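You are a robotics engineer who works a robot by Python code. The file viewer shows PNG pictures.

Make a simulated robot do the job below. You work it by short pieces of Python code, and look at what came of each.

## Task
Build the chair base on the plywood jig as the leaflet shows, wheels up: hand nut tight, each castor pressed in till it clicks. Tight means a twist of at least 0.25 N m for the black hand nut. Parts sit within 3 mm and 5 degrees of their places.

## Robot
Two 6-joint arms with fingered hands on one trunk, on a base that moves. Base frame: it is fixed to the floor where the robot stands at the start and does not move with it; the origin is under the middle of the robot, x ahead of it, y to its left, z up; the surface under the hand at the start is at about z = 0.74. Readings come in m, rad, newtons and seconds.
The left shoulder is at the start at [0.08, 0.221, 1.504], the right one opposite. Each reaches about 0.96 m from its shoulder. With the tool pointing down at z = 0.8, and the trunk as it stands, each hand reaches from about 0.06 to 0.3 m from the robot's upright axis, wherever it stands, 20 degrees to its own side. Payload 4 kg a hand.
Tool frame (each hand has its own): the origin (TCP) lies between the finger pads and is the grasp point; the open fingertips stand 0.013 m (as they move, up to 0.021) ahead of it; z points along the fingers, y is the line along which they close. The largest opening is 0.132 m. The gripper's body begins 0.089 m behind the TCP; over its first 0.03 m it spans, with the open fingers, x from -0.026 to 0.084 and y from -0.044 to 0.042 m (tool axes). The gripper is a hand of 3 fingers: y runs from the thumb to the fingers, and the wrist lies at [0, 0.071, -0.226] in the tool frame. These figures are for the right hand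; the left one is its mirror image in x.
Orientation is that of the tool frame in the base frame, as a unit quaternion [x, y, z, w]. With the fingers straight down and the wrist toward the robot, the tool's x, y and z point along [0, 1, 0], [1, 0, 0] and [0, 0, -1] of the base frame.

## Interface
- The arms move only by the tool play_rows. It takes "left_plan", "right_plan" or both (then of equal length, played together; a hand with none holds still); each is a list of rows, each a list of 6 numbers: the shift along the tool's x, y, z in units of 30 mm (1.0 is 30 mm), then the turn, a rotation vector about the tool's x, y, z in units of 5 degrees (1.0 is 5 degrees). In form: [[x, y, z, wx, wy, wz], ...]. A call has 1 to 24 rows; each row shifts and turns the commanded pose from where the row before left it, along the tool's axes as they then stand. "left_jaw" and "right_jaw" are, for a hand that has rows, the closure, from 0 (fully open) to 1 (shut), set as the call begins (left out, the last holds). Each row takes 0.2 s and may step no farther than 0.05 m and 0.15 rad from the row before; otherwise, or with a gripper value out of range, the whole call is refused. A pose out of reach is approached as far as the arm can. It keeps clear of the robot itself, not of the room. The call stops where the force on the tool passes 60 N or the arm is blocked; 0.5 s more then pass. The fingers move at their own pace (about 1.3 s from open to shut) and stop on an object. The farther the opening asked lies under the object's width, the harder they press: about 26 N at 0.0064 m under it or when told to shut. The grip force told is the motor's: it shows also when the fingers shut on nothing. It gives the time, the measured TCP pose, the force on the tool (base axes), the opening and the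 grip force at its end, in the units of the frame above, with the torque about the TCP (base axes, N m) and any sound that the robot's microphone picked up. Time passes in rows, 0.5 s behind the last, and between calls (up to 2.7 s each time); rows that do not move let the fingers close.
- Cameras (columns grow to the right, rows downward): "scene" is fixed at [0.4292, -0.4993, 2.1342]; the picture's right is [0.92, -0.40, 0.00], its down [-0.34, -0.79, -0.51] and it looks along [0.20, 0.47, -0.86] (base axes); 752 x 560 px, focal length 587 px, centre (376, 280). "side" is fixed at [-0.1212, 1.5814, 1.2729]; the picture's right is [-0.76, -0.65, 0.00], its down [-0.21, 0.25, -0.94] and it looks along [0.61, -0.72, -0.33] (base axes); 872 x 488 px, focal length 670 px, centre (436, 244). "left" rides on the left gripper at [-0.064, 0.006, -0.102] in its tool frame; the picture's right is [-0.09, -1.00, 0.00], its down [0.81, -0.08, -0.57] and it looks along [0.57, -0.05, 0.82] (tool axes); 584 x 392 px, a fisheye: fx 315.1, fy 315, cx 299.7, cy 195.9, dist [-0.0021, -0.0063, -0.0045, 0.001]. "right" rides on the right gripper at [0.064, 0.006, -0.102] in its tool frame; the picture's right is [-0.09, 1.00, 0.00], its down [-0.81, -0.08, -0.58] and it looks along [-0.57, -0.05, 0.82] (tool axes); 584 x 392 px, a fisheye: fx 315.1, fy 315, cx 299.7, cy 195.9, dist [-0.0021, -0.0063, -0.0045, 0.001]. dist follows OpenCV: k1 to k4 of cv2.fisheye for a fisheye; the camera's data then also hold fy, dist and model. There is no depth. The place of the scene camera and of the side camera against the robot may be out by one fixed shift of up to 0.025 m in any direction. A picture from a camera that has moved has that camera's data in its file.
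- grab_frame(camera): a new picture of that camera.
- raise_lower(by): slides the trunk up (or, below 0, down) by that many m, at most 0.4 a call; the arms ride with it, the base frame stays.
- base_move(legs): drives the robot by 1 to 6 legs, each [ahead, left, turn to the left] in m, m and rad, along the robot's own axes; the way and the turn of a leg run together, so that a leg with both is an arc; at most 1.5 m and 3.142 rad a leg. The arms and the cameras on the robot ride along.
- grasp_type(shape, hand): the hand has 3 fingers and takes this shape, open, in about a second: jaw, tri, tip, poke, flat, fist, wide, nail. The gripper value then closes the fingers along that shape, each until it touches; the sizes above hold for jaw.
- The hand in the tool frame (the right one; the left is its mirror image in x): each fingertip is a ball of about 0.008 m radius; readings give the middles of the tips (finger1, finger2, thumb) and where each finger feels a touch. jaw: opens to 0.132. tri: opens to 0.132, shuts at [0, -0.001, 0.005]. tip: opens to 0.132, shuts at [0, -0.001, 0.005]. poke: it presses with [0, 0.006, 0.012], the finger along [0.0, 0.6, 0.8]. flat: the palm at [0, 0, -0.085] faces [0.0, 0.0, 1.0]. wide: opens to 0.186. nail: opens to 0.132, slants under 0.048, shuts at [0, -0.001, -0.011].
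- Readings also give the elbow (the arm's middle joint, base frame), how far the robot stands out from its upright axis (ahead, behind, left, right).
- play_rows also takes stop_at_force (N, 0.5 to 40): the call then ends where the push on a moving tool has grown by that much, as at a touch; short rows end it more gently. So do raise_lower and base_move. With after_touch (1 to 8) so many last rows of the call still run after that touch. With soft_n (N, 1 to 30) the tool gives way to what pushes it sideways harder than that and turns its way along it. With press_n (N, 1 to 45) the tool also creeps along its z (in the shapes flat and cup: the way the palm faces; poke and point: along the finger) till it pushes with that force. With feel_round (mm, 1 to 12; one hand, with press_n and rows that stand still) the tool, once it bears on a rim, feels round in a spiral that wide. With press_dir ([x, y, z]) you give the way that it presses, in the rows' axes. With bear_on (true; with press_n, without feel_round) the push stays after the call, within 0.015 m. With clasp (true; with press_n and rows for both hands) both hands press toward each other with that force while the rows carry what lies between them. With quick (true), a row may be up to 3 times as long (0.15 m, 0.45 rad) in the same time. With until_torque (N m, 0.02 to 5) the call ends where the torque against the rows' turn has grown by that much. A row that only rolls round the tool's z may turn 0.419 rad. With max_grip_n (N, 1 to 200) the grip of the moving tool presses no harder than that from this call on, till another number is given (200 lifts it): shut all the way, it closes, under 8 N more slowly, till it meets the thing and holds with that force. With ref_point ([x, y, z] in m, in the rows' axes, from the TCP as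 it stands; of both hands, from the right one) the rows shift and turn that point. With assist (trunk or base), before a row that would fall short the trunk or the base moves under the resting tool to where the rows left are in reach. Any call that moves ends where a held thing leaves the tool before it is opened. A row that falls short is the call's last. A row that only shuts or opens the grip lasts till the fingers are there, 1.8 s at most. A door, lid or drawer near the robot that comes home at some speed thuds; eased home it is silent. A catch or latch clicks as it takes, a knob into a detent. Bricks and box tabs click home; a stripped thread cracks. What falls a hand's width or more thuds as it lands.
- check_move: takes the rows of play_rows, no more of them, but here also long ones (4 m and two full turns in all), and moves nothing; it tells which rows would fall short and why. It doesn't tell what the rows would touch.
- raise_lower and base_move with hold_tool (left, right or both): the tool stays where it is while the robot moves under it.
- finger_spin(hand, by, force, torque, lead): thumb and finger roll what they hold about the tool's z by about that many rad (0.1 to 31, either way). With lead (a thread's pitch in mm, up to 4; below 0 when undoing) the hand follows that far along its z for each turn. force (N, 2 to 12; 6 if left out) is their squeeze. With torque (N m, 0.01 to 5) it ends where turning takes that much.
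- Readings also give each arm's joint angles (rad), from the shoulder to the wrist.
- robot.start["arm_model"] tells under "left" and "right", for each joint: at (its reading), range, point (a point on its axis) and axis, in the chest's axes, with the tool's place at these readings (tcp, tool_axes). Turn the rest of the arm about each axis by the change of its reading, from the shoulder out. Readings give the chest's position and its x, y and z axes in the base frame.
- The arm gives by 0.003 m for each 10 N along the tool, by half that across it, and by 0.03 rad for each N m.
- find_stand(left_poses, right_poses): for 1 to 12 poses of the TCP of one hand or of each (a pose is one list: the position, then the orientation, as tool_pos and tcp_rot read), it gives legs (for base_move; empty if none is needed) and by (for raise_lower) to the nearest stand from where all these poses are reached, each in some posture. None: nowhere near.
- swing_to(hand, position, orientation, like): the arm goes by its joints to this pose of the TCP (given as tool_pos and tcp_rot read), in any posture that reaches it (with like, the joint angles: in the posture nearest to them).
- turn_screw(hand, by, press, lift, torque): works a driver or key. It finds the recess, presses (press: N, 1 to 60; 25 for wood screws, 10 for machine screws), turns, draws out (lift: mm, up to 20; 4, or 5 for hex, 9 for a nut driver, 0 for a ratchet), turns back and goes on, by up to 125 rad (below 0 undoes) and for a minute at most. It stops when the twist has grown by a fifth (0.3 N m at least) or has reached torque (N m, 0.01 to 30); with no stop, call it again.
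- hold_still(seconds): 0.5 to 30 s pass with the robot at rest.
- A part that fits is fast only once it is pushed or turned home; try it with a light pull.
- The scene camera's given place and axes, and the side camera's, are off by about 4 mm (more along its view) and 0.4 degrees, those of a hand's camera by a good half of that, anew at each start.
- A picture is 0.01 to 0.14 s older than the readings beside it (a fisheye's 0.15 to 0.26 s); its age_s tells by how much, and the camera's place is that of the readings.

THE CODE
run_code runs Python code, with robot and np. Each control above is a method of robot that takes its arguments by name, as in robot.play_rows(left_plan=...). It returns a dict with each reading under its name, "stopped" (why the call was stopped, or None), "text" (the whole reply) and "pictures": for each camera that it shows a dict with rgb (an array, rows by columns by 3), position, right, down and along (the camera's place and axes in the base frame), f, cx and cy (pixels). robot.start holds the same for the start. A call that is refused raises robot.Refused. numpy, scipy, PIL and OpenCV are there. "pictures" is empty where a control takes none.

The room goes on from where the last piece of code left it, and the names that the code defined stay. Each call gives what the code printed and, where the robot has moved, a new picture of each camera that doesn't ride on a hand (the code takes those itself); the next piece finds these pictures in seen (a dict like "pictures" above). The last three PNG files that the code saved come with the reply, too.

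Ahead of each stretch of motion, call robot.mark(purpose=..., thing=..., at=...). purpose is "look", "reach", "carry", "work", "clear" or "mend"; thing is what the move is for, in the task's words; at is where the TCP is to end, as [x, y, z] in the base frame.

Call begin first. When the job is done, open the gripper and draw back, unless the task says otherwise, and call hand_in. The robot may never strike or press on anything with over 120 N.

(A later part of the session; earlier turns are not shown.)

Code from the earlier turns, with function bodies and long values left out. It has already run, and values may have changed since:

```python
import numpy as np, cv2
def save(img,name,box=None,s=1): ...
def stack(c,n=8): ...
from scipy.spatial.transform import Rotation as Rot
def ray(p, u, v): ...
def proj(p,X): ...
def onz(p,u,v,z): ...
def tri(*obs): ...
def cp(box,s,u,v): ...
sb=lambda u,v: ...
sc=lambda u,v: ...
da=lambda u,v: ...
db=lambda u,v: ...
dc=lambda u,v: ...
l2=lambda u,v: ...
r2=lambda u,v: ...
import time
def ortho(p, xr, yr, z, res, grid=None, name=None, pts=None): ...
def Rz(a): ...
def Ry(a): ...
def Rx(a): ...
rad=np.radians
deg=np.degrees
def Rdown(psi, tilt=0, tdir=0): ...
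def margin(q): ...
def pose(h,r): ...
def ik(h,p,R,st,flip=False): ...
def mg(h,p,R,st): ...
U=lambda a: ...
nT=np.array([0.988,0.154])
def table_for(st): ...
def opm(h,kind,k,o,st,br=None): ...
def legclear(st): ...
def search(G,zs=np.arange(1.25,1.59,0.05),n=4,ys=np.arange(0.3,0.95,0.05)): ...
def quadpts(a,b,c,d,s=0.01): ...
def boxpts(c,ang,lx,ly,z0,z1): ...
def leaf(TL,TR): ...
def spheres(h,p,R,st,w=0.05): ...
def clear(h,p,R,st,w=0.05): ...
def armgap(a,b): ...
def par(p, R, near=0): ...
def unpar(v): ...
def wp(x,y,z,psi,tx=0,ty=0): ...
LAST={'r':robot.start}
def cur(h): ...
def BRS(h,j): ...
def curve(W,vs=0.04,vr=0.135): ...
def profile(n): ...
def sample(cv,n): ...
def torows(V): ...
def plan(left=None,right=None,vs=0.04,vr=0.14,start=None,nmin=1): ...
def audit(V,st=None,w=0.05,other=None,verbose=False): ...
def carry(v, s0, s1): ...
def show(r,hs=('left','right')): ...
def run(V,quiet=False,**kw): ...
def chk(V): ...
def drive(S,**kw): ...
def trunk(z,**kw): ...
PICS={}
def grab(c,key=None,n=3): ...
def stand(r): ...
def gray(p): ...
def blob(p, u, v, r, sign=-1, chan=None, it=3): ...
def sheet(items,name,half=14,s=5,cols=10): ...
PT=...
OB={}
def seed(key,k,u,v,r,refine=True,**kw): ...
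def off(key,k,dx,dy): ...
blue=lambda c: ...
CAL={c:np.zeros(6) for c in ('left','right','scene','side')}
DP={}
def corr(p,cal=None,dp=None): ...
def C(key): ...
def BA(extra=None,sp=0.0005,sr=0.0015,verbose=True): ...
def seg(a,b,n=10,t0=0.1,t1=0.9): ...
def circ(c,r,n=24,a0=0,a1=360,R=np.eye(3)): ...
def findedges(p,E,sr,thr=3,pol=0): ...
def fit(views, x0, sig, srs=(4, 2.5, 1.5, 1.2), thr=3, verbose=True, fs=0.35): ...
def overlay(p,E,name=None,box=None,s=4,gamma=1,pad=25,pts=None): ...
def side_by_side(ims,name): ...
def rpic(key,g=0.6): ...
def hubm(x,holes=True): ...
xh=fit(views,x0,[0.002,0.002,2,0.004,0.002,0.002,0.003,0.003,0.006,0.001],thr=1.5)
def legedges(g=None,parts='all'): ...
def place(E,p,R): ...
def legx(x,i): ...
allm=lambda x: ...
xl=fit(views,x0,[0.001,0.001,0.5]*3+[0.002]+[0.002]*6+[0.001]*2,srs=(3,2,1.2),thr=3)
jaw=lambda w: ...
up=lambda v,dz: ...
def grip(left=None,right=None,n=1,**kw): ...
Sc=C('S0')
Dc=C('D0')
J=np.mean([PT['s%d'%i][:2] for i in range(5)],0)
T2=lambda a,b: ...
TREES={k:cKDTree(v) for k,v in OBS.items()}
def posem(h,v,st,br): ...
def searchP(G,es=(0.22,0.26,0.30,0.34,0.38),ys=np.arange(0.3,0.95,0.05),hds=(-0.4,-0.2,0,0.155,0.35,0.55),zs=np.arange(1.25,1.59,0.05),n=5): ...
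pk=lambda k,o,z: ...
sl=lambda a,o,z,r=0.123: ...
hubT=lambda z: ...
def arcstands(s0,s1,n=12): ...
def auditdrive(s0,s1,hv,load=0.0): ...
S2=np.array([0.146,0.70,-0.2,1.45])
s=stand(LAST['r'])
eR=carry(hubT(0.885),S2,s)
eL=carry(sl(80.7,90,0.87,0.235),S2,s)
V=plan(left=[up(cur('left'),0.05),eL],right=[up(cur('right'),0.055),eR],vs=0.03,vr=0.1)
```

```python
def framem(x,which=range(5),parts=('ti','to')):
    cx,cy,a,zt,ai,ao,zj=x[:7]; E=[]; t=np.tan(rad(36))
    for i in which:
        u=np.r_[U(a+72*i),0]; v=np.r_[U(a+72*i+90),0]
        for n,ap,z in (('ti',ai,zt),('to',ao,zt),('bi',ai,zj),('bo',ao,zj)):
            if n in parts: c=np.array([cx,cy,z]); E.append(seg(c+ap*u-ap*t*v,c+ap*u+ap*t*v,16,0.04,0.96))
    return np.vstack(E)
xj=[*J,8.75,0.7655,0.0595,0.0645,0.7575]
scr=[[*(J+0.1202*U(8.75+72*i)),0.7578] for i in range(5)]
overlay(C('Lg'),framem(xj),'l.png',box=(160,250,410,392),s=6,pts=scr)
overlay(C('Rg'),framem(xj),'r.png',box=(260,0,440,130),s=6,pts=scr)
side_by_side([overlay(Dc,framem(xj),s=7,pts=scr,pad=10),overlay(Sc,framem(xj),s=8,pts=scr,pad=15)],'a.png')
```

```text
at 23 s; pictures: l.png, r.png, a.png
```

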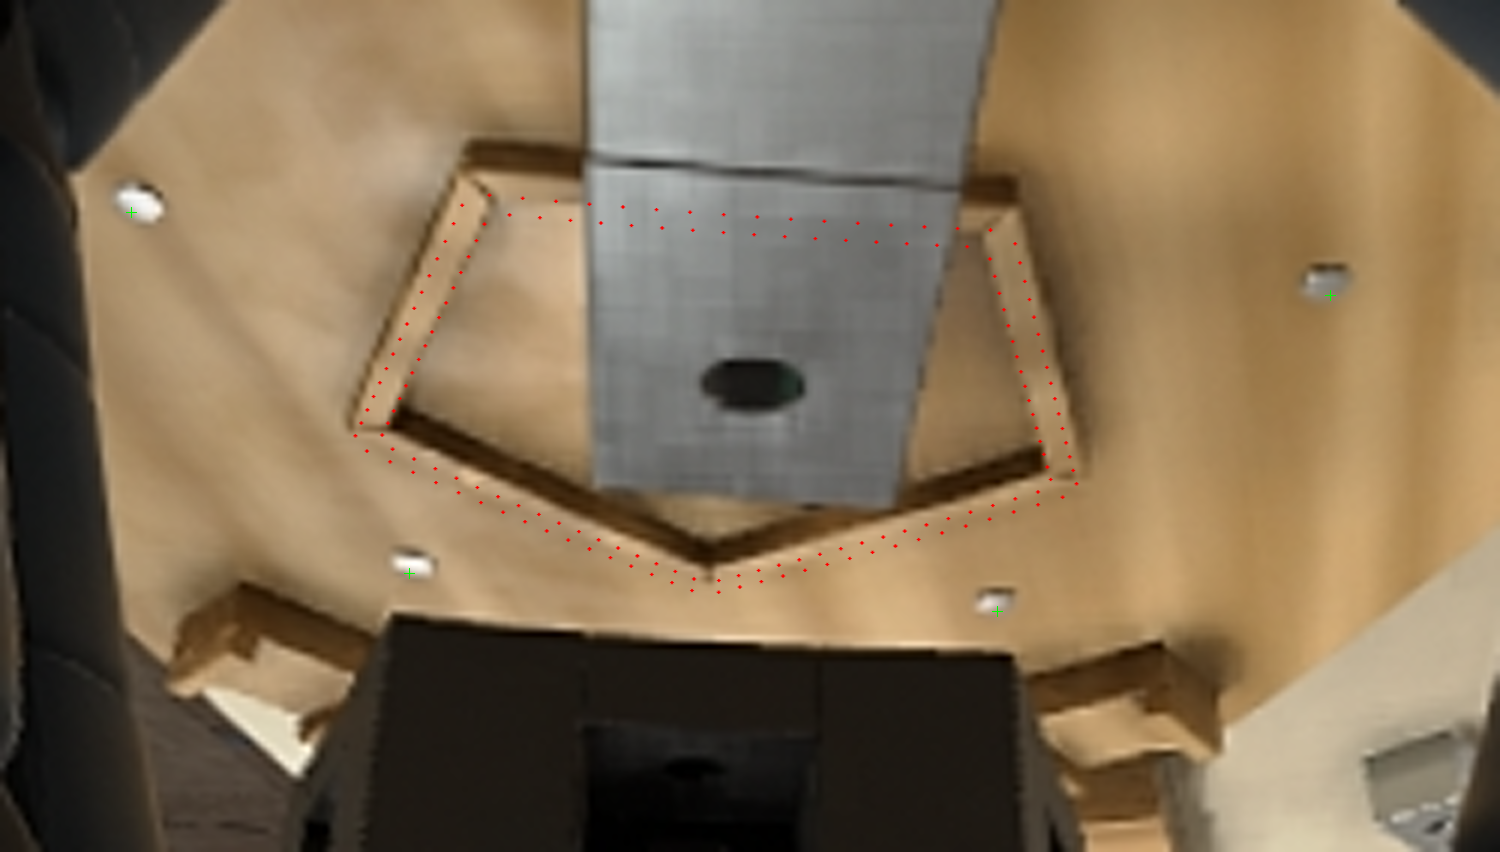

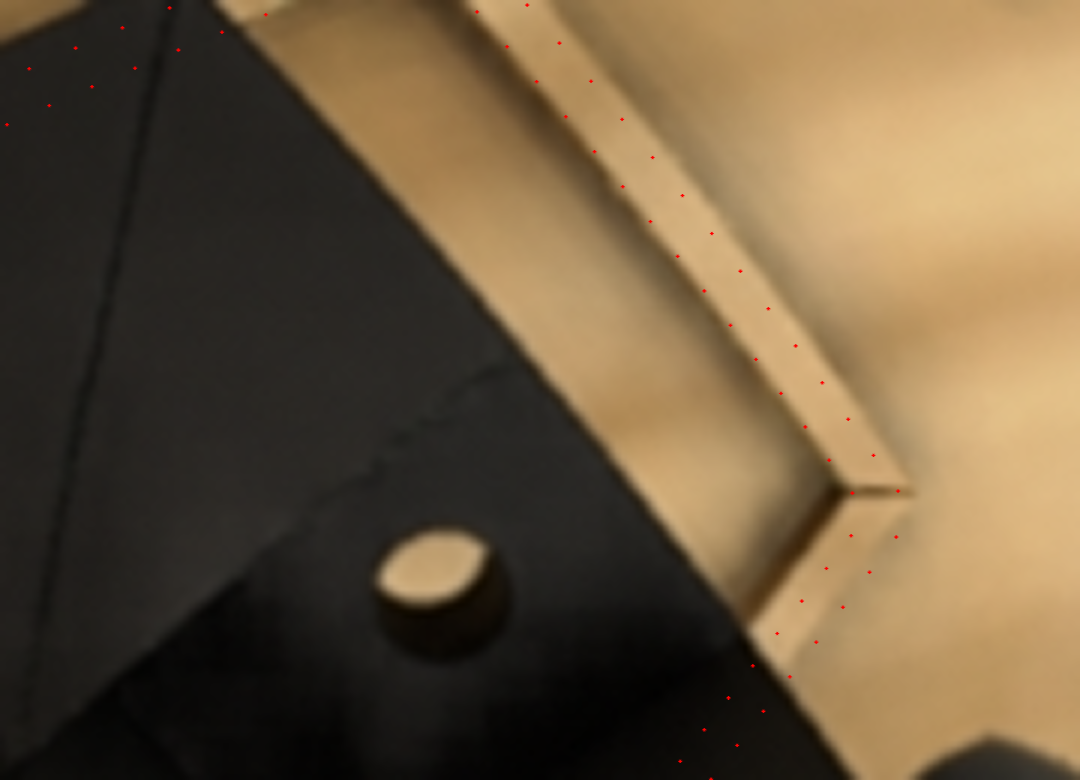

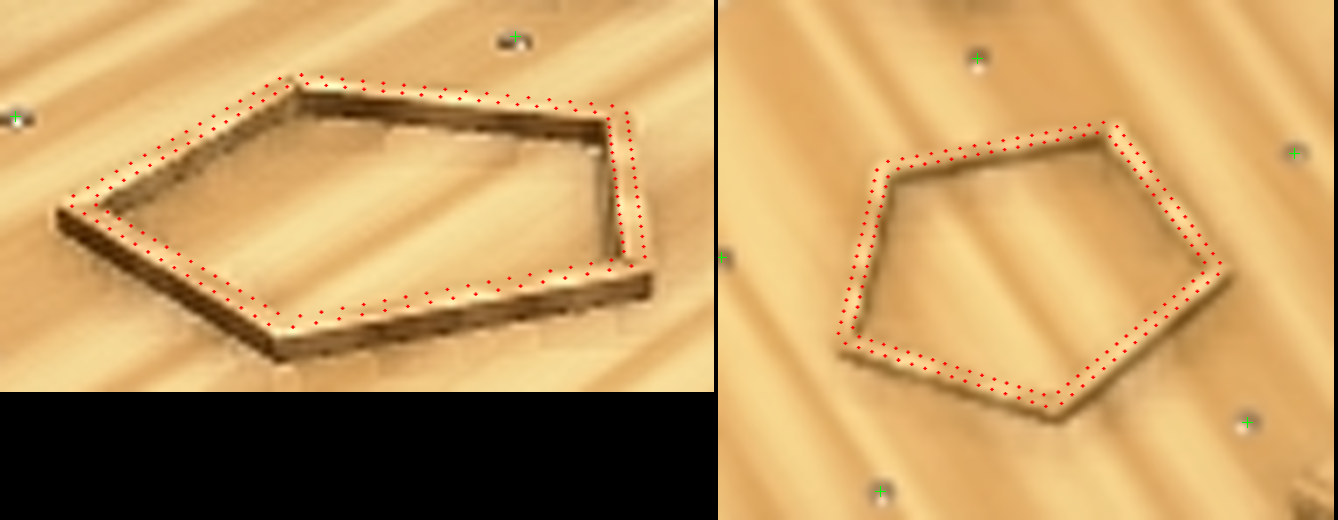

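```python
MOD={}   # name: dict(x, x0, sig, views={key: model})
def addmod(name,x,sig,views): MOD[name]=dict(x=np.array(x,float),x0=np.array(x,float),sig=np.array(sig,float),views=dict(views))
def polymask(key,polys,s=1):
    m=np.zeros(PICS[key]['rgb'].shape[:2],np.uint8)
    for q in polys: cv2.fillPoly(m,[(np.array(q)/s).round().astype(np.int32)],1)
    PICS[key]['mask']=m
def epic(key):
    p=C(key); p['lin']=(255*(p['rgb']/255.)**0.8).astype(np.float32); return p
def JBA(srs=(2.0,1.3),sp=0.0005,sr_=0.0015,verbose=True,neff=14):
    cams=list(CAL); ks=sorted({k for _,k in OB if sum(1 for a,b in OB if b==k)>=2}); by={}
    for a,b in OB:
        if b in ks: by.setdefault(a,[]).append(b)
    keys=sorted(set(by)|{k for m in MOD.values() for k in m['views']}); hp=[a for a in keys if PICS[a]['cam'] in('left','right')]
    X={('c',c):CAL[c].copy() for c in cams}; X['sh',0]=np.array([-0.001,0.006,-0.003]); X.update({('d',a):DP.get(a,np.zeros(6)).copy() for a in hp}); X.update({('p',k):np.array(PT[k],float) for k in ks}); X.update({('m',n):m['x'].copy() for n,m in MOD.items()})
    idx={};o=0
    for k,v in X.items(): idx[k]=slice(o,o+len(v)); o+=len(v)
    rob=lambda e,c:np.sign(e)*c*np.sqrt(np.log1p((e/c)**2))
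    cam=lambda a:corr(PICS[a],X['c',PICS[a]['cam']],X.get(('d',a)))
    dep=lambda a:[('c',PICS[a]['cam'])]+([('d',a)] if a in hp else [])
    for sr in srs:
        B=[]
        for a,bs in by.items():
            B.append((lambda a=a,bs=bs:rob((proj(cam(a),np.array([X['p',b] for b in bs]))-np.array([OB[a,b] for b in bs])).ravel()/0.35,2.5),dep(a)+[('p',b) for b in bs],a+' pts'))
        for n,m in MOD.items():
            for a,f in m['views'].items():
                q,nn,ok=findedges(epic(a),f(m['x']),sr,2.0); w=np.sqrt(min(1,neff/max(ok.sum(),1)))
                B.append((lambda a=a,f=f,n=n,q=q,nn=nn,ok=ok,w=w:w*rob(((proj(cam(a),f(X['m',n])[:,:3])-q)*nn).sum(1)[ok]/0.25,2.0),dep(a)+[('m',n)],a+' '+n))
            B.append((lambda n=n,m=m:(X['m',n]-m['x0'])/m['sig'],[('m',n)],None))
        for c in('left','right'): B.append((lambda c=c:X['c',c]/np.r_[[0.002]*3,[0.004]*3],[('c',c)],None))
        for c,k in(('scene','S0'),('side','D0')):
            A=np.array([PICS[k][n] for n in('right','down','along')]); B.append((lambda c=c,A=A:np.r_[(X['c',c][:3]-A@X['sh',0])/[0.004,0.004,0.007],X['c',c][3:]/0.006],[('c',c),('sh',0)],None))
        B.append((lambda:X['sh',0]/0.012,[('sh',0)],None))
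        for a in hp: B.append((lambda a=a:X['d',a]/np.r_[[sp]*3,[sr_]*3],[('d',a)],None))
        for it in range(5):
            H=np.zeros((o,o)); g=np.zeros(o); chi=0
            for f,ds,_ in B:
                r0=f(); cols=[];Jm=[]
                for d in ds:
                    for i in range(len(X[d])):
                        X[d][i]+=1e-6; Jm.append((f()-r0)/1e-6); X[d][i]-=1e-6; cols.append(idx[d].start+i)
                Jm=np.array(Jm); H[np.ix_(cols,cols)]+=Jm@Jm.T; g[cols]+=Jm@r0; chi+=r0@r0
            dx=-np.linalg.solve(H+1e-9*np.eye(o),g)*(0.8 if it<4 else 0.6)
            for k in X: X[k]+=dx[idx[k]]
        for c in cams: CAL[c]=X['c',c].copy()
        for a in hp: DP[a]=X['d',a].copy()
        for k in ks: PT[k]=X['p',k].copy()
        for n in MOD: MOD[n]['x']=X['m',n].copy()
    sd=np.sqrt(np.diag(np.linalg.inv(H)))
    if verbose:
        print('chi2',round(chi),'shift',X['sh',0]*1e3)
        for c in cams: s=sd[idx['c',c]]; print(c,(CAL[c][:3]*1e3).round(1),deg(CAL[c][3:]).round(2),'+-',(s[:3]*1e3).round(1),deg(s[3:]).round(2))
        for n in MOD: print(n,MOD[n]['x'].round(4).tolist(),'\n    +-',sd[idx['m',n]].round(4).tolist())
        print({t:round(float(f()@f())) for f,_,t in B if t})
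        print({a:(DP[a][:3]*1e3).round(1).tolist()+deg(DP[a][3:]).round(2).tolist() for a in hp})
polymask('Lg',[[(512,0),(750,0),(622,672),(512,668)],[(440,700),(665,710),(690,784),(410,784)]],2)
polymask('Rg',[[(592,0),(830,285),(870,360),(700,600),(180,600),(180,220),(430,60)]],2)
polymask('Rd',[[(275,345),(345,330),(365,400),(290,600),(140,600),(190,480)],[(455,460),(525,460),(505,640),(425,640)]],2)
for i,(a,b) in {2:(140,202),3:(413,563),4:(994,600),0:(1326,281)}.items(): OB['Lg','s%d'%i]=(160+a/6,250+b/6)
for k in [k for k in OB if k[1][0] in '123h' and PICS[k[0]]['cam'] in('left','right') and k[1][0]=='h']: del OB[k]
xj=fit([(epic('Lg'),framem),(epic('Rg'),framem)],[0.6495,0.8265,8.75,0.7635,0.0595,0.0665,0.7570],[0.002,0.002,0.5,0.002,0.001,0.001,0.001],srs=(2.5,2,1.3))
jm=lambda w1,w2:(lambda x:np.vstack([framem(x),framem(x,w1,('bi',)),framem(x,w2,('bo',))]))
addmod('jig',xj,[0.003,0.003,1,0.003,0.002,0.002,0.003],{'Lg':jm([3,4],[1]),'Rg':framem,'D0':jm([0,4],[1,2]),'S0':framem})
addmod('hub0',xh,[0.003,0.003,2,0.004,0.002,0.002,0.003,0.003,0.006,0.001],{'Rb':hubm,'Rc':hubm,'Rd':hubm,'Sa':lambda x:hubm(x,False),'Lc':lambda x:hubm(x,False)})
addmod('legs0',xl,[0.003,0.003,1]*3+[0.003]+[0.002]*8,{**{k:allm for k in ('L0','Lb','Lc','Ra','Rb','Rc','La','Ld','S0')}})
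t=time.time(); JBA(); print(time.time()-t)
xj=MOD['jig']['x']
overlay(C('Lg'),MOD['jig']['views']['Lg'](xj),'l.png',box=(160,250,410,392),s=6)
side_by_side([overlay(C('Rg'),framem(xj),box=(260,0,440,130),s=4),overlay(C('D0'),MOD['jig']['views']['D0'](xj),s=7,pad=10)],'a.png')
```

```text
fit [0.64932, 0.82464, 8.85624, 0.76116, 0.05913, 0.06616, 0.757] 
  sd [7e-05, 9e-05, 0.09222, 0.0001, 7e-05, 6e-05, 0.001] [(129, 160, 0.16), (28, 160, 0.11)]
chi2 368 shift [-0.427  10.9919 -6.8619]
left [1.  1.7 1.1] [ 0.1  -0.19  0.08] +- [0.5 0.7 0.9] [0.07 0.08 0.07]
right [-3.5  0.7 -1.9] [ 0.01 -0.06 -0.03] +- [0.6 0.9 0.8] [0.09 0.08 0.07]
scene [-6.2 -4.4 20.2] [-0.04 -0.    0.06] +- [4.4 3.6 3.1] [0.13 0.16 0.1 ]
side [-7.4  7.  -5.6] [ 0.04  0.03 -0.13] +- [2.7 2.9 3.1] [0.12 0.11 0.11]
jig [0.6501, 0.825, 8.8903, 0.7613, 0.0588, 0.066, 0.7539] 
    +- [0.0005, 0.0006, 0.1502, 0.0011, 0.0001, 0.0001, 0.0011]
hub0 [0.6985, 0.0015, 8.3067, 0.7794, 0.0577, 0.0156, 0.0205, 0.0429, 0.7557, 0.0045] 
    +- [0.0005, 0.0004, 0.0897, 0.0011, 0.0001, 0.0001, 0.0001, 0.0001, 0.0011, 0.0001]
legs0 [0.5807, 0.1562, 98.7563, 0.6437, 0.134, 95.2408, 0.7068, 0.1335, 97.257, 0.766, 0.0295, 0.021, 0.1569, 0.0176, 0.0355, 0.0081, 0.0042, 0.0057] 
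    +- [0.0004, 0.0004, 0.0817, 0.0004, 0.0004, 0.0824, 0.0004, 0.0004, 0.0936, 0.001, 0.0001, 0.0002, 0.0003, 0.0002, 0.0002, 0.0002, 0.0001, 0.0001]
{'L0 pts': 1, 'Ra pts': 1, 'Rb pts': 1, 'Rc pts': 3, 'Sa pts': 4, 'La pts': 0, 'Lb pts': 1, 'Lc pts': 4, 'D0 pts': 7, 'S0 pts': 2, 'Lg pts': 0, 'Lg jig': 12, 'Rg jig': 3, 'D0 jig': 12, 'S0 jig': 18, 'Rb hub0': 13, 'Rc hub0': 14, 'Rd hub0': 27, 'Sa hub0': 11, 'Lc hub0': 14, 'L0 legs0': 16, 'Lb legs0': 23, 'Lc legs0': 23, 'Ra legs0': 14, 'Rb legs0': 14, 'Rc legs0': 18, 'La legs0': 26, 'Ld legs0': 24, 'S0 legs0': 17}
{'L0': [0.0, -0.1, -0.3, -0.03, -0.03, -0.06], 'La': [-0.2, -0.5, 0.1, -0.02, -0.0, -0.1], 'Lb': [1.0, 0.4, -0.5, 0.04, -0.04, 0.05], 'Lc': [-1.1, -0.3, 0.9, -0.11, 0.03, 0.03], 'Ld': [0.2, 0.1, -0.2, 0.04, 0.03, 0.02], 'Lg': [0.2, -0.1, 0.0, 0.01, -0.03, 0.01], 'Ra': [-0.3, 0.5, 0.2, 0.06, 0.03, 0.03], 'Rb': [1.0, -0.6, -0.0, -0.0, -0.09, 0.02], 'Rc': [0.0, 0.6, 0.0, -0.02, 0.03, -0.03], 'Rd': [-0.4, -0.0, -0.2, -0.02, 0.02, -0.02], 'Rg': [-0.2, 0.0, 0.2, -0.01, 0.02, 0.01]}
10.565240621566772
at 23 s; pictures: l.png, a.png
```

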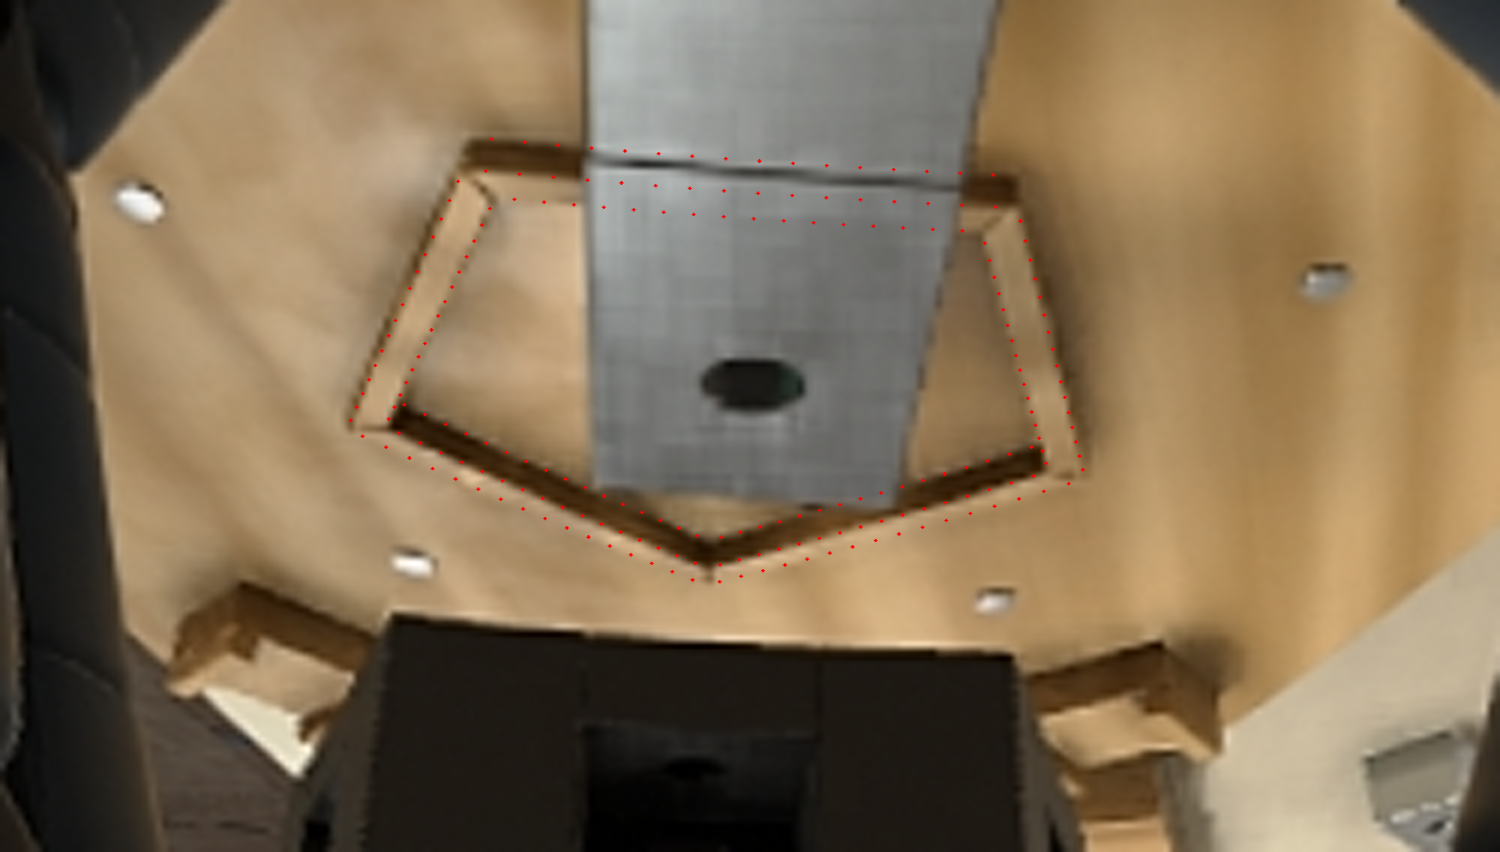

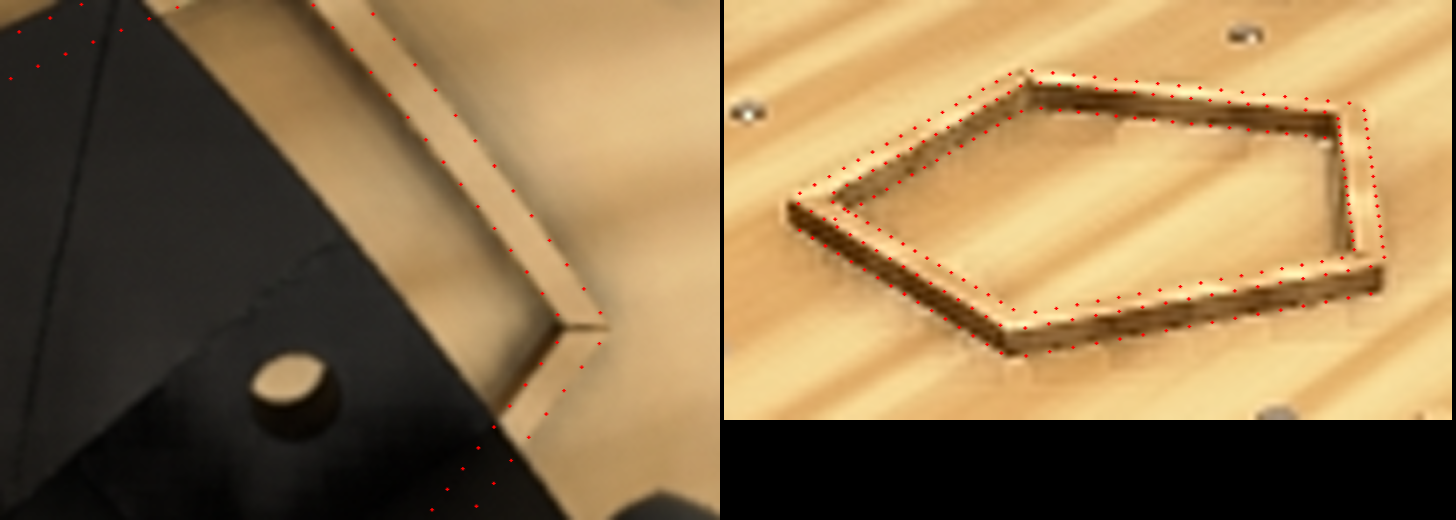

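```python
HB=MOD['hub0']['x'].copy(); HBE=hubm([0,0,0,0,HB[4],HB[5],HB[6],HB[7],HB[8]-HB[3],HB[9]])
def toolc(key):
    p,R=PICS[key]['tool']; d=DP.get(key,np.zeros(6)); return p+d[:3],Rot.from_rotvec(d[3:]).as_matrix()@R
def fitpose(keys,E,p0,R0,sp=0.003,sa=1.5,srs=(4,2.5,1.5,1.2),thr=2,verbose=False,free=(1,1,1,1,1,1)):
    keys=[keys] if isinstance(keys,str) else keys
    f=lambda x:(np.array(p0)+x[:3],Rot.from_rotvec(rad(x[3:])).as_matrix()@R0)
    Es=E if isinstance(E,list) else [E]*len(keys)
    x=fit([(epic(k),(lambda x,E=E:place(E,*f(x)))) for k,E in zip(keys,Es)],np.zeros(6),np.r_[[sp]*3,[sa]*3]*np.array(free),srs=srs,thr=thr,verbose=verbose)
    return f(x)
def rel(T,O): return T[1].T@(O[0]-T[0]),T[1].T@O[1]
def app(T,o): return T[0]+T[1]@o[0],T[1]@o[1]
def tool_for(O,o): R=O[1]@o[1].T; return O[0]-R@o[0],R
def desc(O): return np.r_[O[0],deg(np.arctan2(O[1][1,0],O[1][0,0])),deg(O[1][:2,2])].round(4)
o0=rel(toolc('Rd'),(np.array([HB[0],HB[1],HB[3]]),Rz(rad(HB[2]))))
PICS['Rg']['mask']=None; polymask('Rg',[[(300,400),(370,340),(410,400),(300,600),(140,600),(190,480)],[(455,460),(525,460),(505,640),(425,640)]],2)
O=fitpose('Rg',HBE,*app(toolc('Rg'),o0),verbose=True); oh=rel(toolc('Rg'),O); print(desc(O),oh[0],o0[0])
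polymask('Rg',[[(592,0),(830,285),(870,360),(700,600),(180,600),(180,220),(430,60)]],2)
overlay(C('Rg'),place(HBE,*O),'r.png',s=3,gamma=0.5)
J=xj[:2].copy(); JA=xj[2]; ZJ=xj[6]; HH=0.0365
tg=par(*tool_for((np.r_[J,ZJ+HH],Rz(rad(JA))),oh),near=-99); print(tg)
def truecur(h,key):
    return par(*toolc(key),near=cur(h)[3])
V=plan(right=[up(tg,0.05),up(tg,0.014)],start={'right':truecur('right','Rg')},vs=0.02); audit(V)
```

```text
fit [0.00106, 7e-05, -0.00127, 0.171, 0.11843, -0.18841] 
  sd [3e-05, 3e-05, 5e-05, 0.06075, 0.05983, 0.03355] [(175, 220, 0.22)]
[ 0.6516  0.8479  0.8926  8.8432 -0.0069 -0.2936] [-0.0001 -0.0219 -0.0049] [-0.0011 -0.0217 -0.0061]
[  0.6467   0.8033   0.7856 -99.1191  -0.006   -0.0703]
right: 7 rows, joint margin 0.76 (row 0, joint 4), max step 0.07, clear 0.239 green (row 6), end q [-0.69  0.39  1.04  0.63 -1.05  2.01]
   arm gap 0.153 (row 0)
at 23 s; pictures: r.png
```

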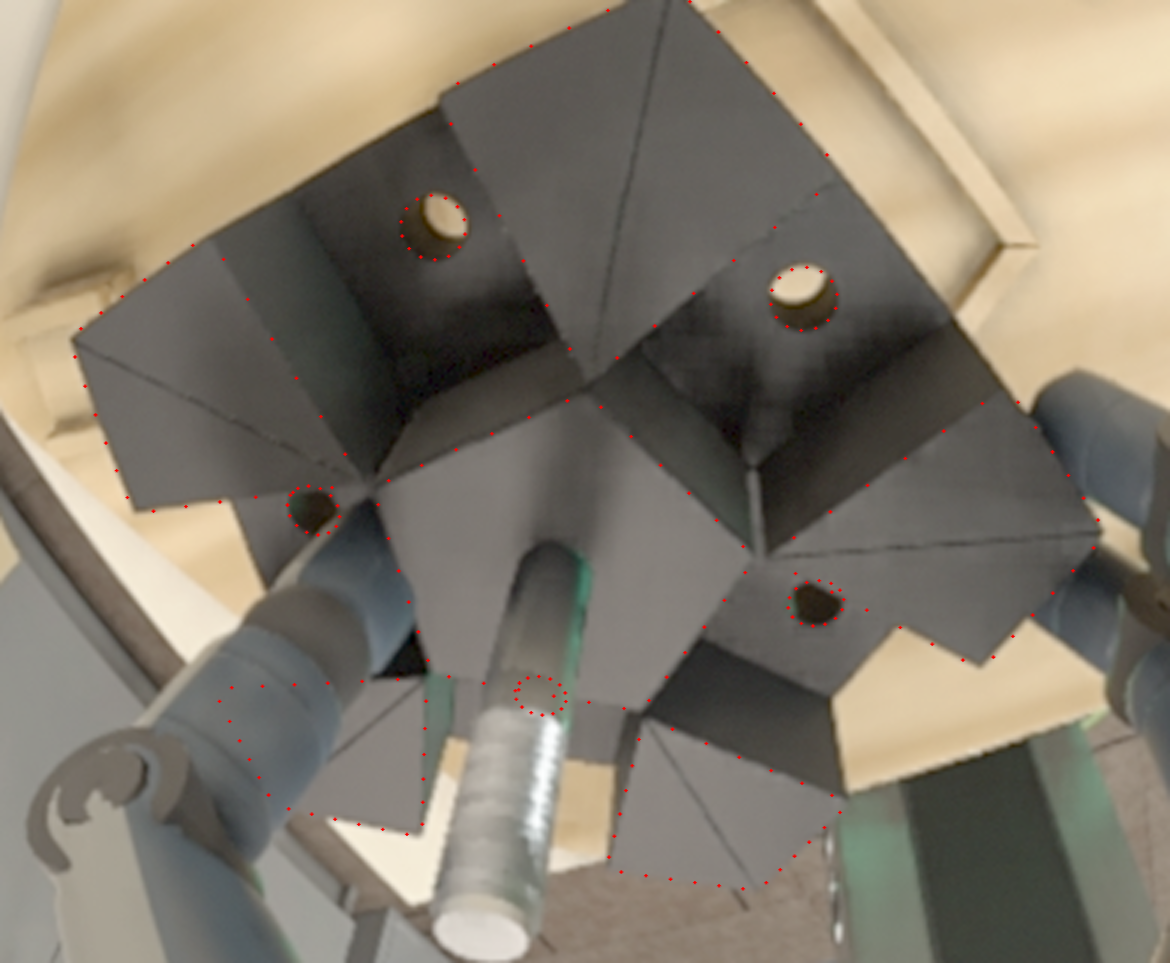

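```python
robot.mark(purpose='carry',thing='hub',at=tg[:3].tolist())
r=run(V); print(up(tg,0.014))
grab('left','Lh');grab('right','Rh'); grab('side','Dh'); grab('scene','Sh')
O=app(toolc('Rh'),oh); print(desc(O))
overlay(C('Rh'),np.vstack([framem(xj),place(HBE,*O)]),'r.png',box=(60,0,500,340),s=3,gamma=0.6)
def hubbot(O): 
    return place(framem([0,0,0,-HH,HB[4],0,0],parts=('ti',)),*O)
overlay(C('Lh'),np.vstack([framem(xj),hubbot(O)]),'l.png',box=(160,250,410,392),s=6,gamma=0.7)
overlay(C('Dh'),np.vstack([framem(xj),hubbot(O)]),'a.png',s=8,gamma=0.7)
```

```text
right [  0.6471   0.8025   0.7973 -99.1753   0.0183   0.2284] F [0.0, 1.5, -3.0] T [-0.06, -0.03, 0.0] w 0.0781 g 25.6
  stand [ 0.1504  0.7233 -0.1974  1.4504] t 24.5 ["right joints allow a turn about the tool's z of: [0.698, -1.047]", 'right_touch: [[0.0094, 0.0451, 0.0056], [-0.0089, 0.0443, 0.005], [0.0003, -0.0426, 0.0042]]']
[  0.6467   0.8033   0.7996 -99.1191  -0.006   -0.0703]
[ 0.6505  0.8241  0.8022  8.834  -0.0244 -0.2987]
at 24 s; pictures: scene, side, r.png, l.png, a.png
```

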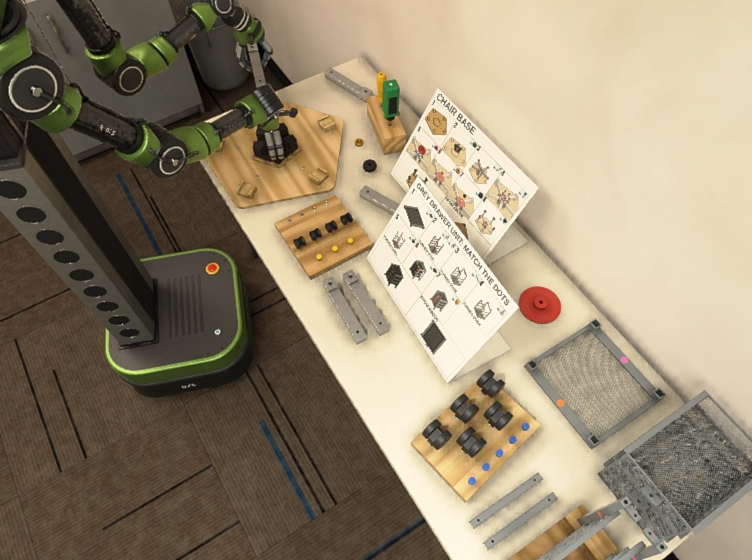

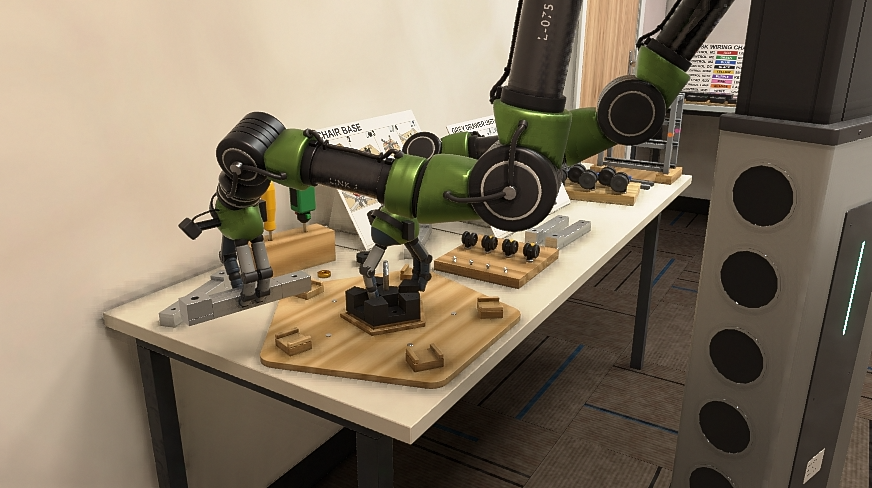

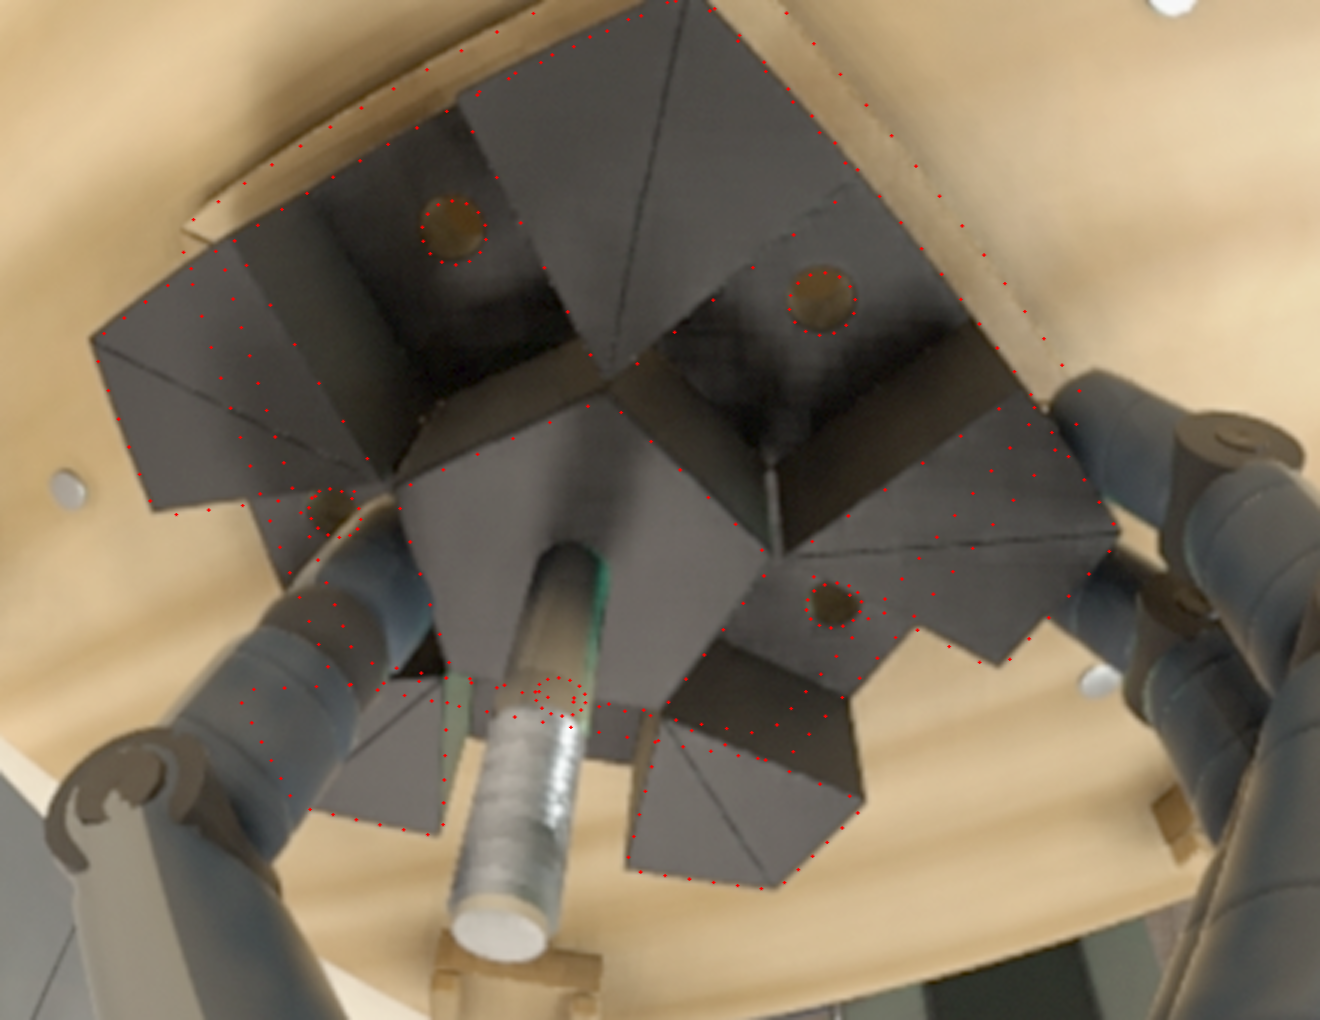

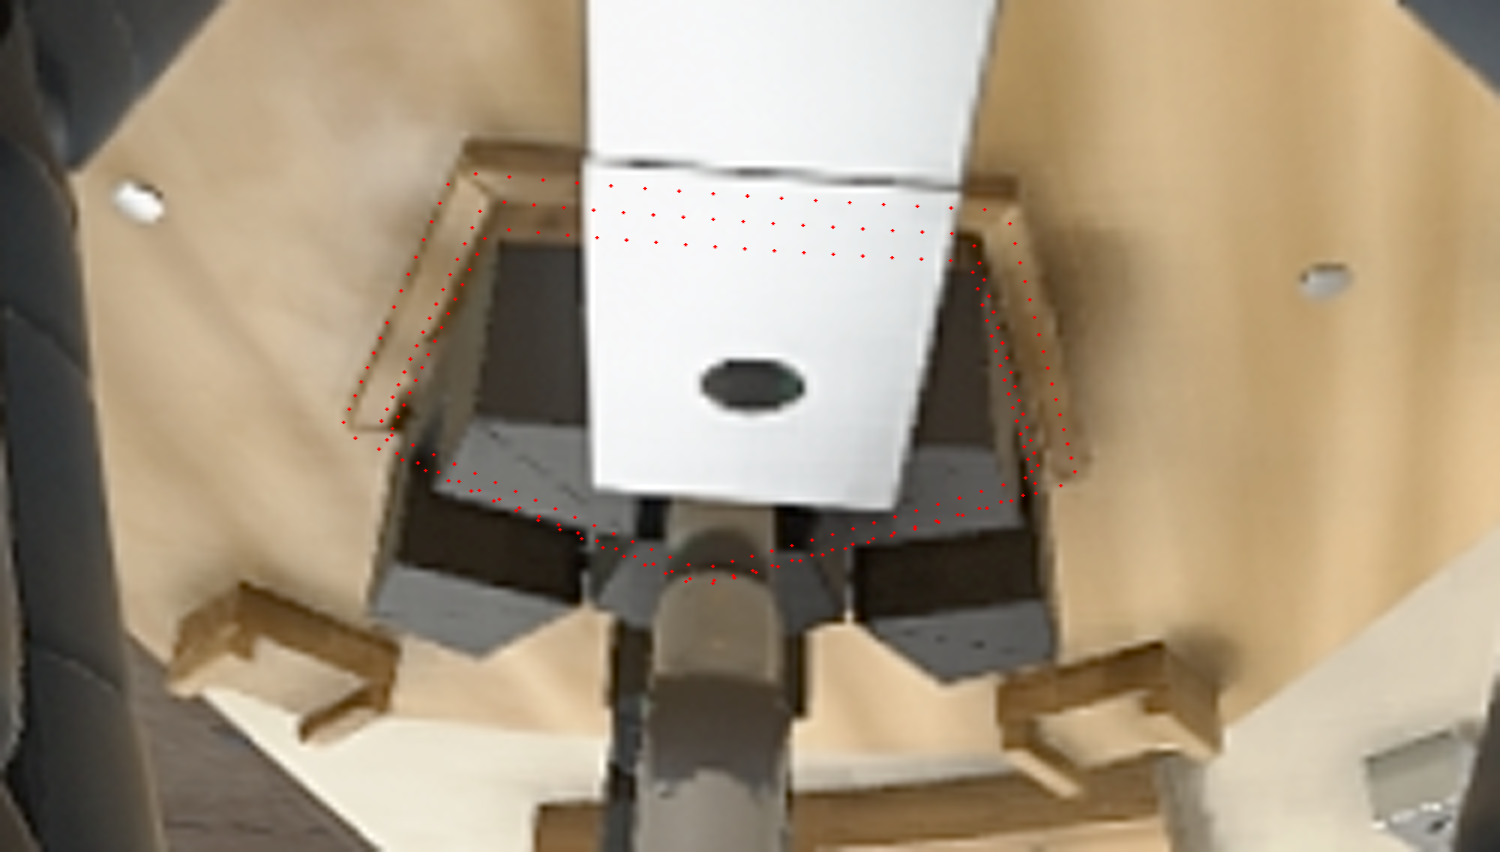

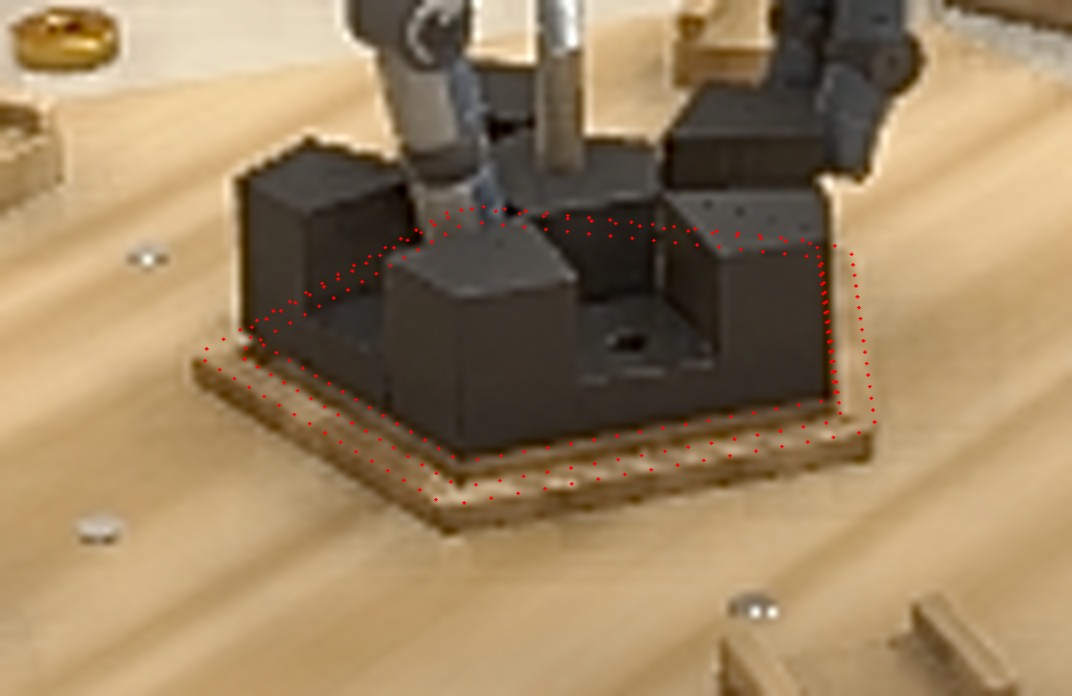

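```python
bright=lambda c:c[...,2]
seed('Rh','s1',60+68/3,489/3,6,sign=1,chan=bright); seed('Rh','s3',60+1100/3,681/3,6,sign=1,chan=bright)
MOD['jig']['views']['Rh']=lambda x:np.vstack([framem(x,[0],('to',))[1:],framem(x,[4],('to',))])
def hubpose(x): return np.array(x[:3]),Rot.from_rotvec(rad(np.r_[x[4],x[5],0])).as_matrix()@Rz(rad(x[3]))
PICS['Lh2']=dict(PICS['Lg'],rgb=PICS['Lh']['rgb']); DP['Lh2']=DP['Lg']; polymask('Lh2',[[(512,0),(750,0),(622,672),(512,668)],[(530,660),(590,660),(590,784),(520,784)]],2)
JBA(verbose=True)
xj=MOD['jig']['x']; J=xj[:2].copy(); JA=xj[2]; ZJ=xj[6]
O=fitpose('Rh',HBE,*app(toolc('Rh'),oh)); print('right',desc(O)); oh=rel(toolc('Rh'),O)
DP['Lh2']=DP['Lg']
print('left',desc(fitpose('Lh2',HBE[:,:][HBE[:,2]>-0.001],*O,free=(1,1,1,0,0,1),srs=(2,1.3))))
print('jig',xj)
```

```text
chi2 391 shift [ 0.1027 12.0761 -7.7544]
left [0.9 1.6 1. ] [ 0.1  -0.19  0.11] +- [0.5 0.7 0.9] [0.07 0.07 0.07]
right [-3.3  1.  -1.8] [ 0.01 -0.09 -0.01] +- [0.5 0.9 0.8] [0.09 0.08 0.07]
scene [-6.2 -5.5 20. ] [-0.09 -0.    0.08] +- [4.3 3.5 3. ] [0.13 0.16 0.1 ]
side [-8.4  8.8 -4.9] [ 0.11  0.07 -0.13] +- [2.6 2.8 3. ] [0.11 0.11 0.11]
jig [0.6502, 0.8251, 8.8262, 0.761, 0.0589, 0.0661, 0.7535] 
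    +- [0.0005, 0.0005, 0.1184, 0.0011, 0.0001, 0.0001, 0.0011]
hub0 [0.6983, 0.0014, 8.278, 0.7796, 0.0577, 0.0156, 0.0205, 0.0428, 0.756, 0.0045] 
    +- [0.0005, 0.0004, 0.0877, 0.0011, 0.0001, 0.0001, 0.0001, 0.0001, 0.0011, 0.0001]
legs0 [0.5806, 0.1561, 98.7326, 0.6436, 0.1339, 95.2167, 0.7067, 0.1334, 97.228, 0.7661, 0.0295, 0.021, 0.1569, 0.0176, 0.0355, 0.0081, 0.0042, 0.0057] 
    +- [0.0004, 0.0004, 0.0807, 0.0004, 0.0004, 0.0815, 0.0004, 0.0004, 0.0927, 0.001, 0.0001, 0.0002, 0.0003, 0.0002, 0.0002, 0.0002, 0.0001, 0.0001]
{'L0 pts': 1, 'Ra pts': 1, 'Rb pts': 1, 'Rc pts': 3, 'Sa pts': 4, 'La pts': 0, 'Lb pts': 1, 'Lc pts': 4, 'D0 pts': 11, 'S0 pts': 2, 'Lg pts': 1, 'Rh pts': 1, 'Lg jig': 12, 'Rg jig': 4, 'D0 jig': 12, 'S0 jig': 9, 'Rh jig': 28, 'Rb hub0': 14, 'Rc hub0': 14, 'Rd hub0': 21, 'Sa hub0': 11, 'Lc hub0': 14, 'L0 legs0': 16, 'Lb legs0': 24, 'Lc legs0': 22, 'Ra legs0': 13, 'Rb legs0': 14, 'Rc legs0': 18, 'La legs0': 27, 'Ld legs0': 24, 'S0 legs0': 17}
{'L0': [0.0, -0.1, -0.2, -0.03, -0.03, -0.06], 'La': [-0.3, -0.5, 0.1, -0.02, 0.0, -0.1], 'Lb': [1.0, 0.3, -0.4, 0.03, -0.04, 0.04], 'Lc': [-1.2, -0.3, 0.9, -0.12, 0.03, 0.02], 'Ld': [0.2, 0.0, -0.2, 0.04, 0.04, 0.02], 'Lg': [0.3, 0.1, -0.1, 0.03, -0.05, 0.02], 'Ra': [-0.2, 0.5, 0.2, 0.06, 0.02, 0.03], 'Rb': [1.1, -0.5, -0.1, -0.01, -0.09, 0.03], 'Rc': [0.1, 0.6, -0.0, -0.03, 0.02, -0.03], 'Rd': [-0.4, 0.0, -0.4, -0.02, 0.02, -0.02], 'Rg': [0.1, 0.1, -0.1, 0.01, -0.0, 0.01], 'Rh': [-0.4, -0.2, 0.5, -0.01, 0.03, -0.01]}
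right [ 0.6508  0.8237  0.8036  8.8172  0.0472 -0.3728]
left [ 0.651   0.8226  0.8049  9.2875  0.0503 -0.3724]
jig [0.6502 0.8251 8.8262 0.761  0.0589 0.0661 0.7535]
at 24 s; pictures: none, as the robot has not moved
```

```python
def steps(a,pts,ds=0.004):
    # straight pieces from a through pts, rows of at most ds
    V=[np.array(a,float)]
    for b in pts:
        a=V[-1]; n=max(1,int(np.ceil(max(np.linalg.norm((b-a)[:3])/ds,np.linalg.norm((b-a)[3:])/3)))); V+=[a+(b-a)*(i+1)/n for i in range(n)]
    return np.array(V)
tg=par(*tool_for((np.r_[J+[0,0.0002],ZJ+HH],Rz(rad(JA))),oh),near=-99); a=truecur('right','Rh'); print(a,tg)
b=tg.copy(); b[2]=a[2]-0.0015
r=run({'right':steps(a,[b,up(tg,-0.004)])},stop_at_force=6)
grab('right','Ri'); grab('side','Di'); grab('left','Li')
print(desc(app(toolc('Ri'),oh)))
overlay(C('Ri'),np.vstack([framem(xj),place(HBE,*app(toolc('Ri'),oh))]),'r.png',box=(60,0,500,340),s=3,gamma=0.6)
save(PICS['Di']['rgb'],'a.png',box=(320,255,450,345),s=8)
```

```text
[  0.6467   0.8023   0.7978 -99.1805  -0.011    0.219 ] [  0.6461   0.8039   0.7844 -99.1715   0.0363  -0.1539]
STOPPED: stopped in row 5 (right hand): the force on the tool changed by as much as was asked; the commanded pose now lies on the row's line, as far along as the tool got
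right [  0.6475   0.8055   0.7911 -99.061    0.1741  -0.7034] F [0.4, 0.0, -4.1] T [-0.12, -0.01, 0.02] w 0.0774 g 25.8
  stand [ 0.151   0.7227 -0.1973  1.4495] t 26.0 ["right joints allow a turn about the tool's z of: [0.698, -0.873]", "stopped in row 5 (right hand): the force on the tool changed by as much as was asked; the commanded pose now lies on the row's line, as far along as the tool got", 'right_touch: [[0.0087, 0.0462, 0.0047], [-0.0088, 0.0455, 0.0051], [0.0008, -0.041, 0.003]]']
[ 0.6516  0.827   0.7965  8.9369 -0.1376  0.5496]
at 26 s; pictures: scene, side, r.png, a.png
```

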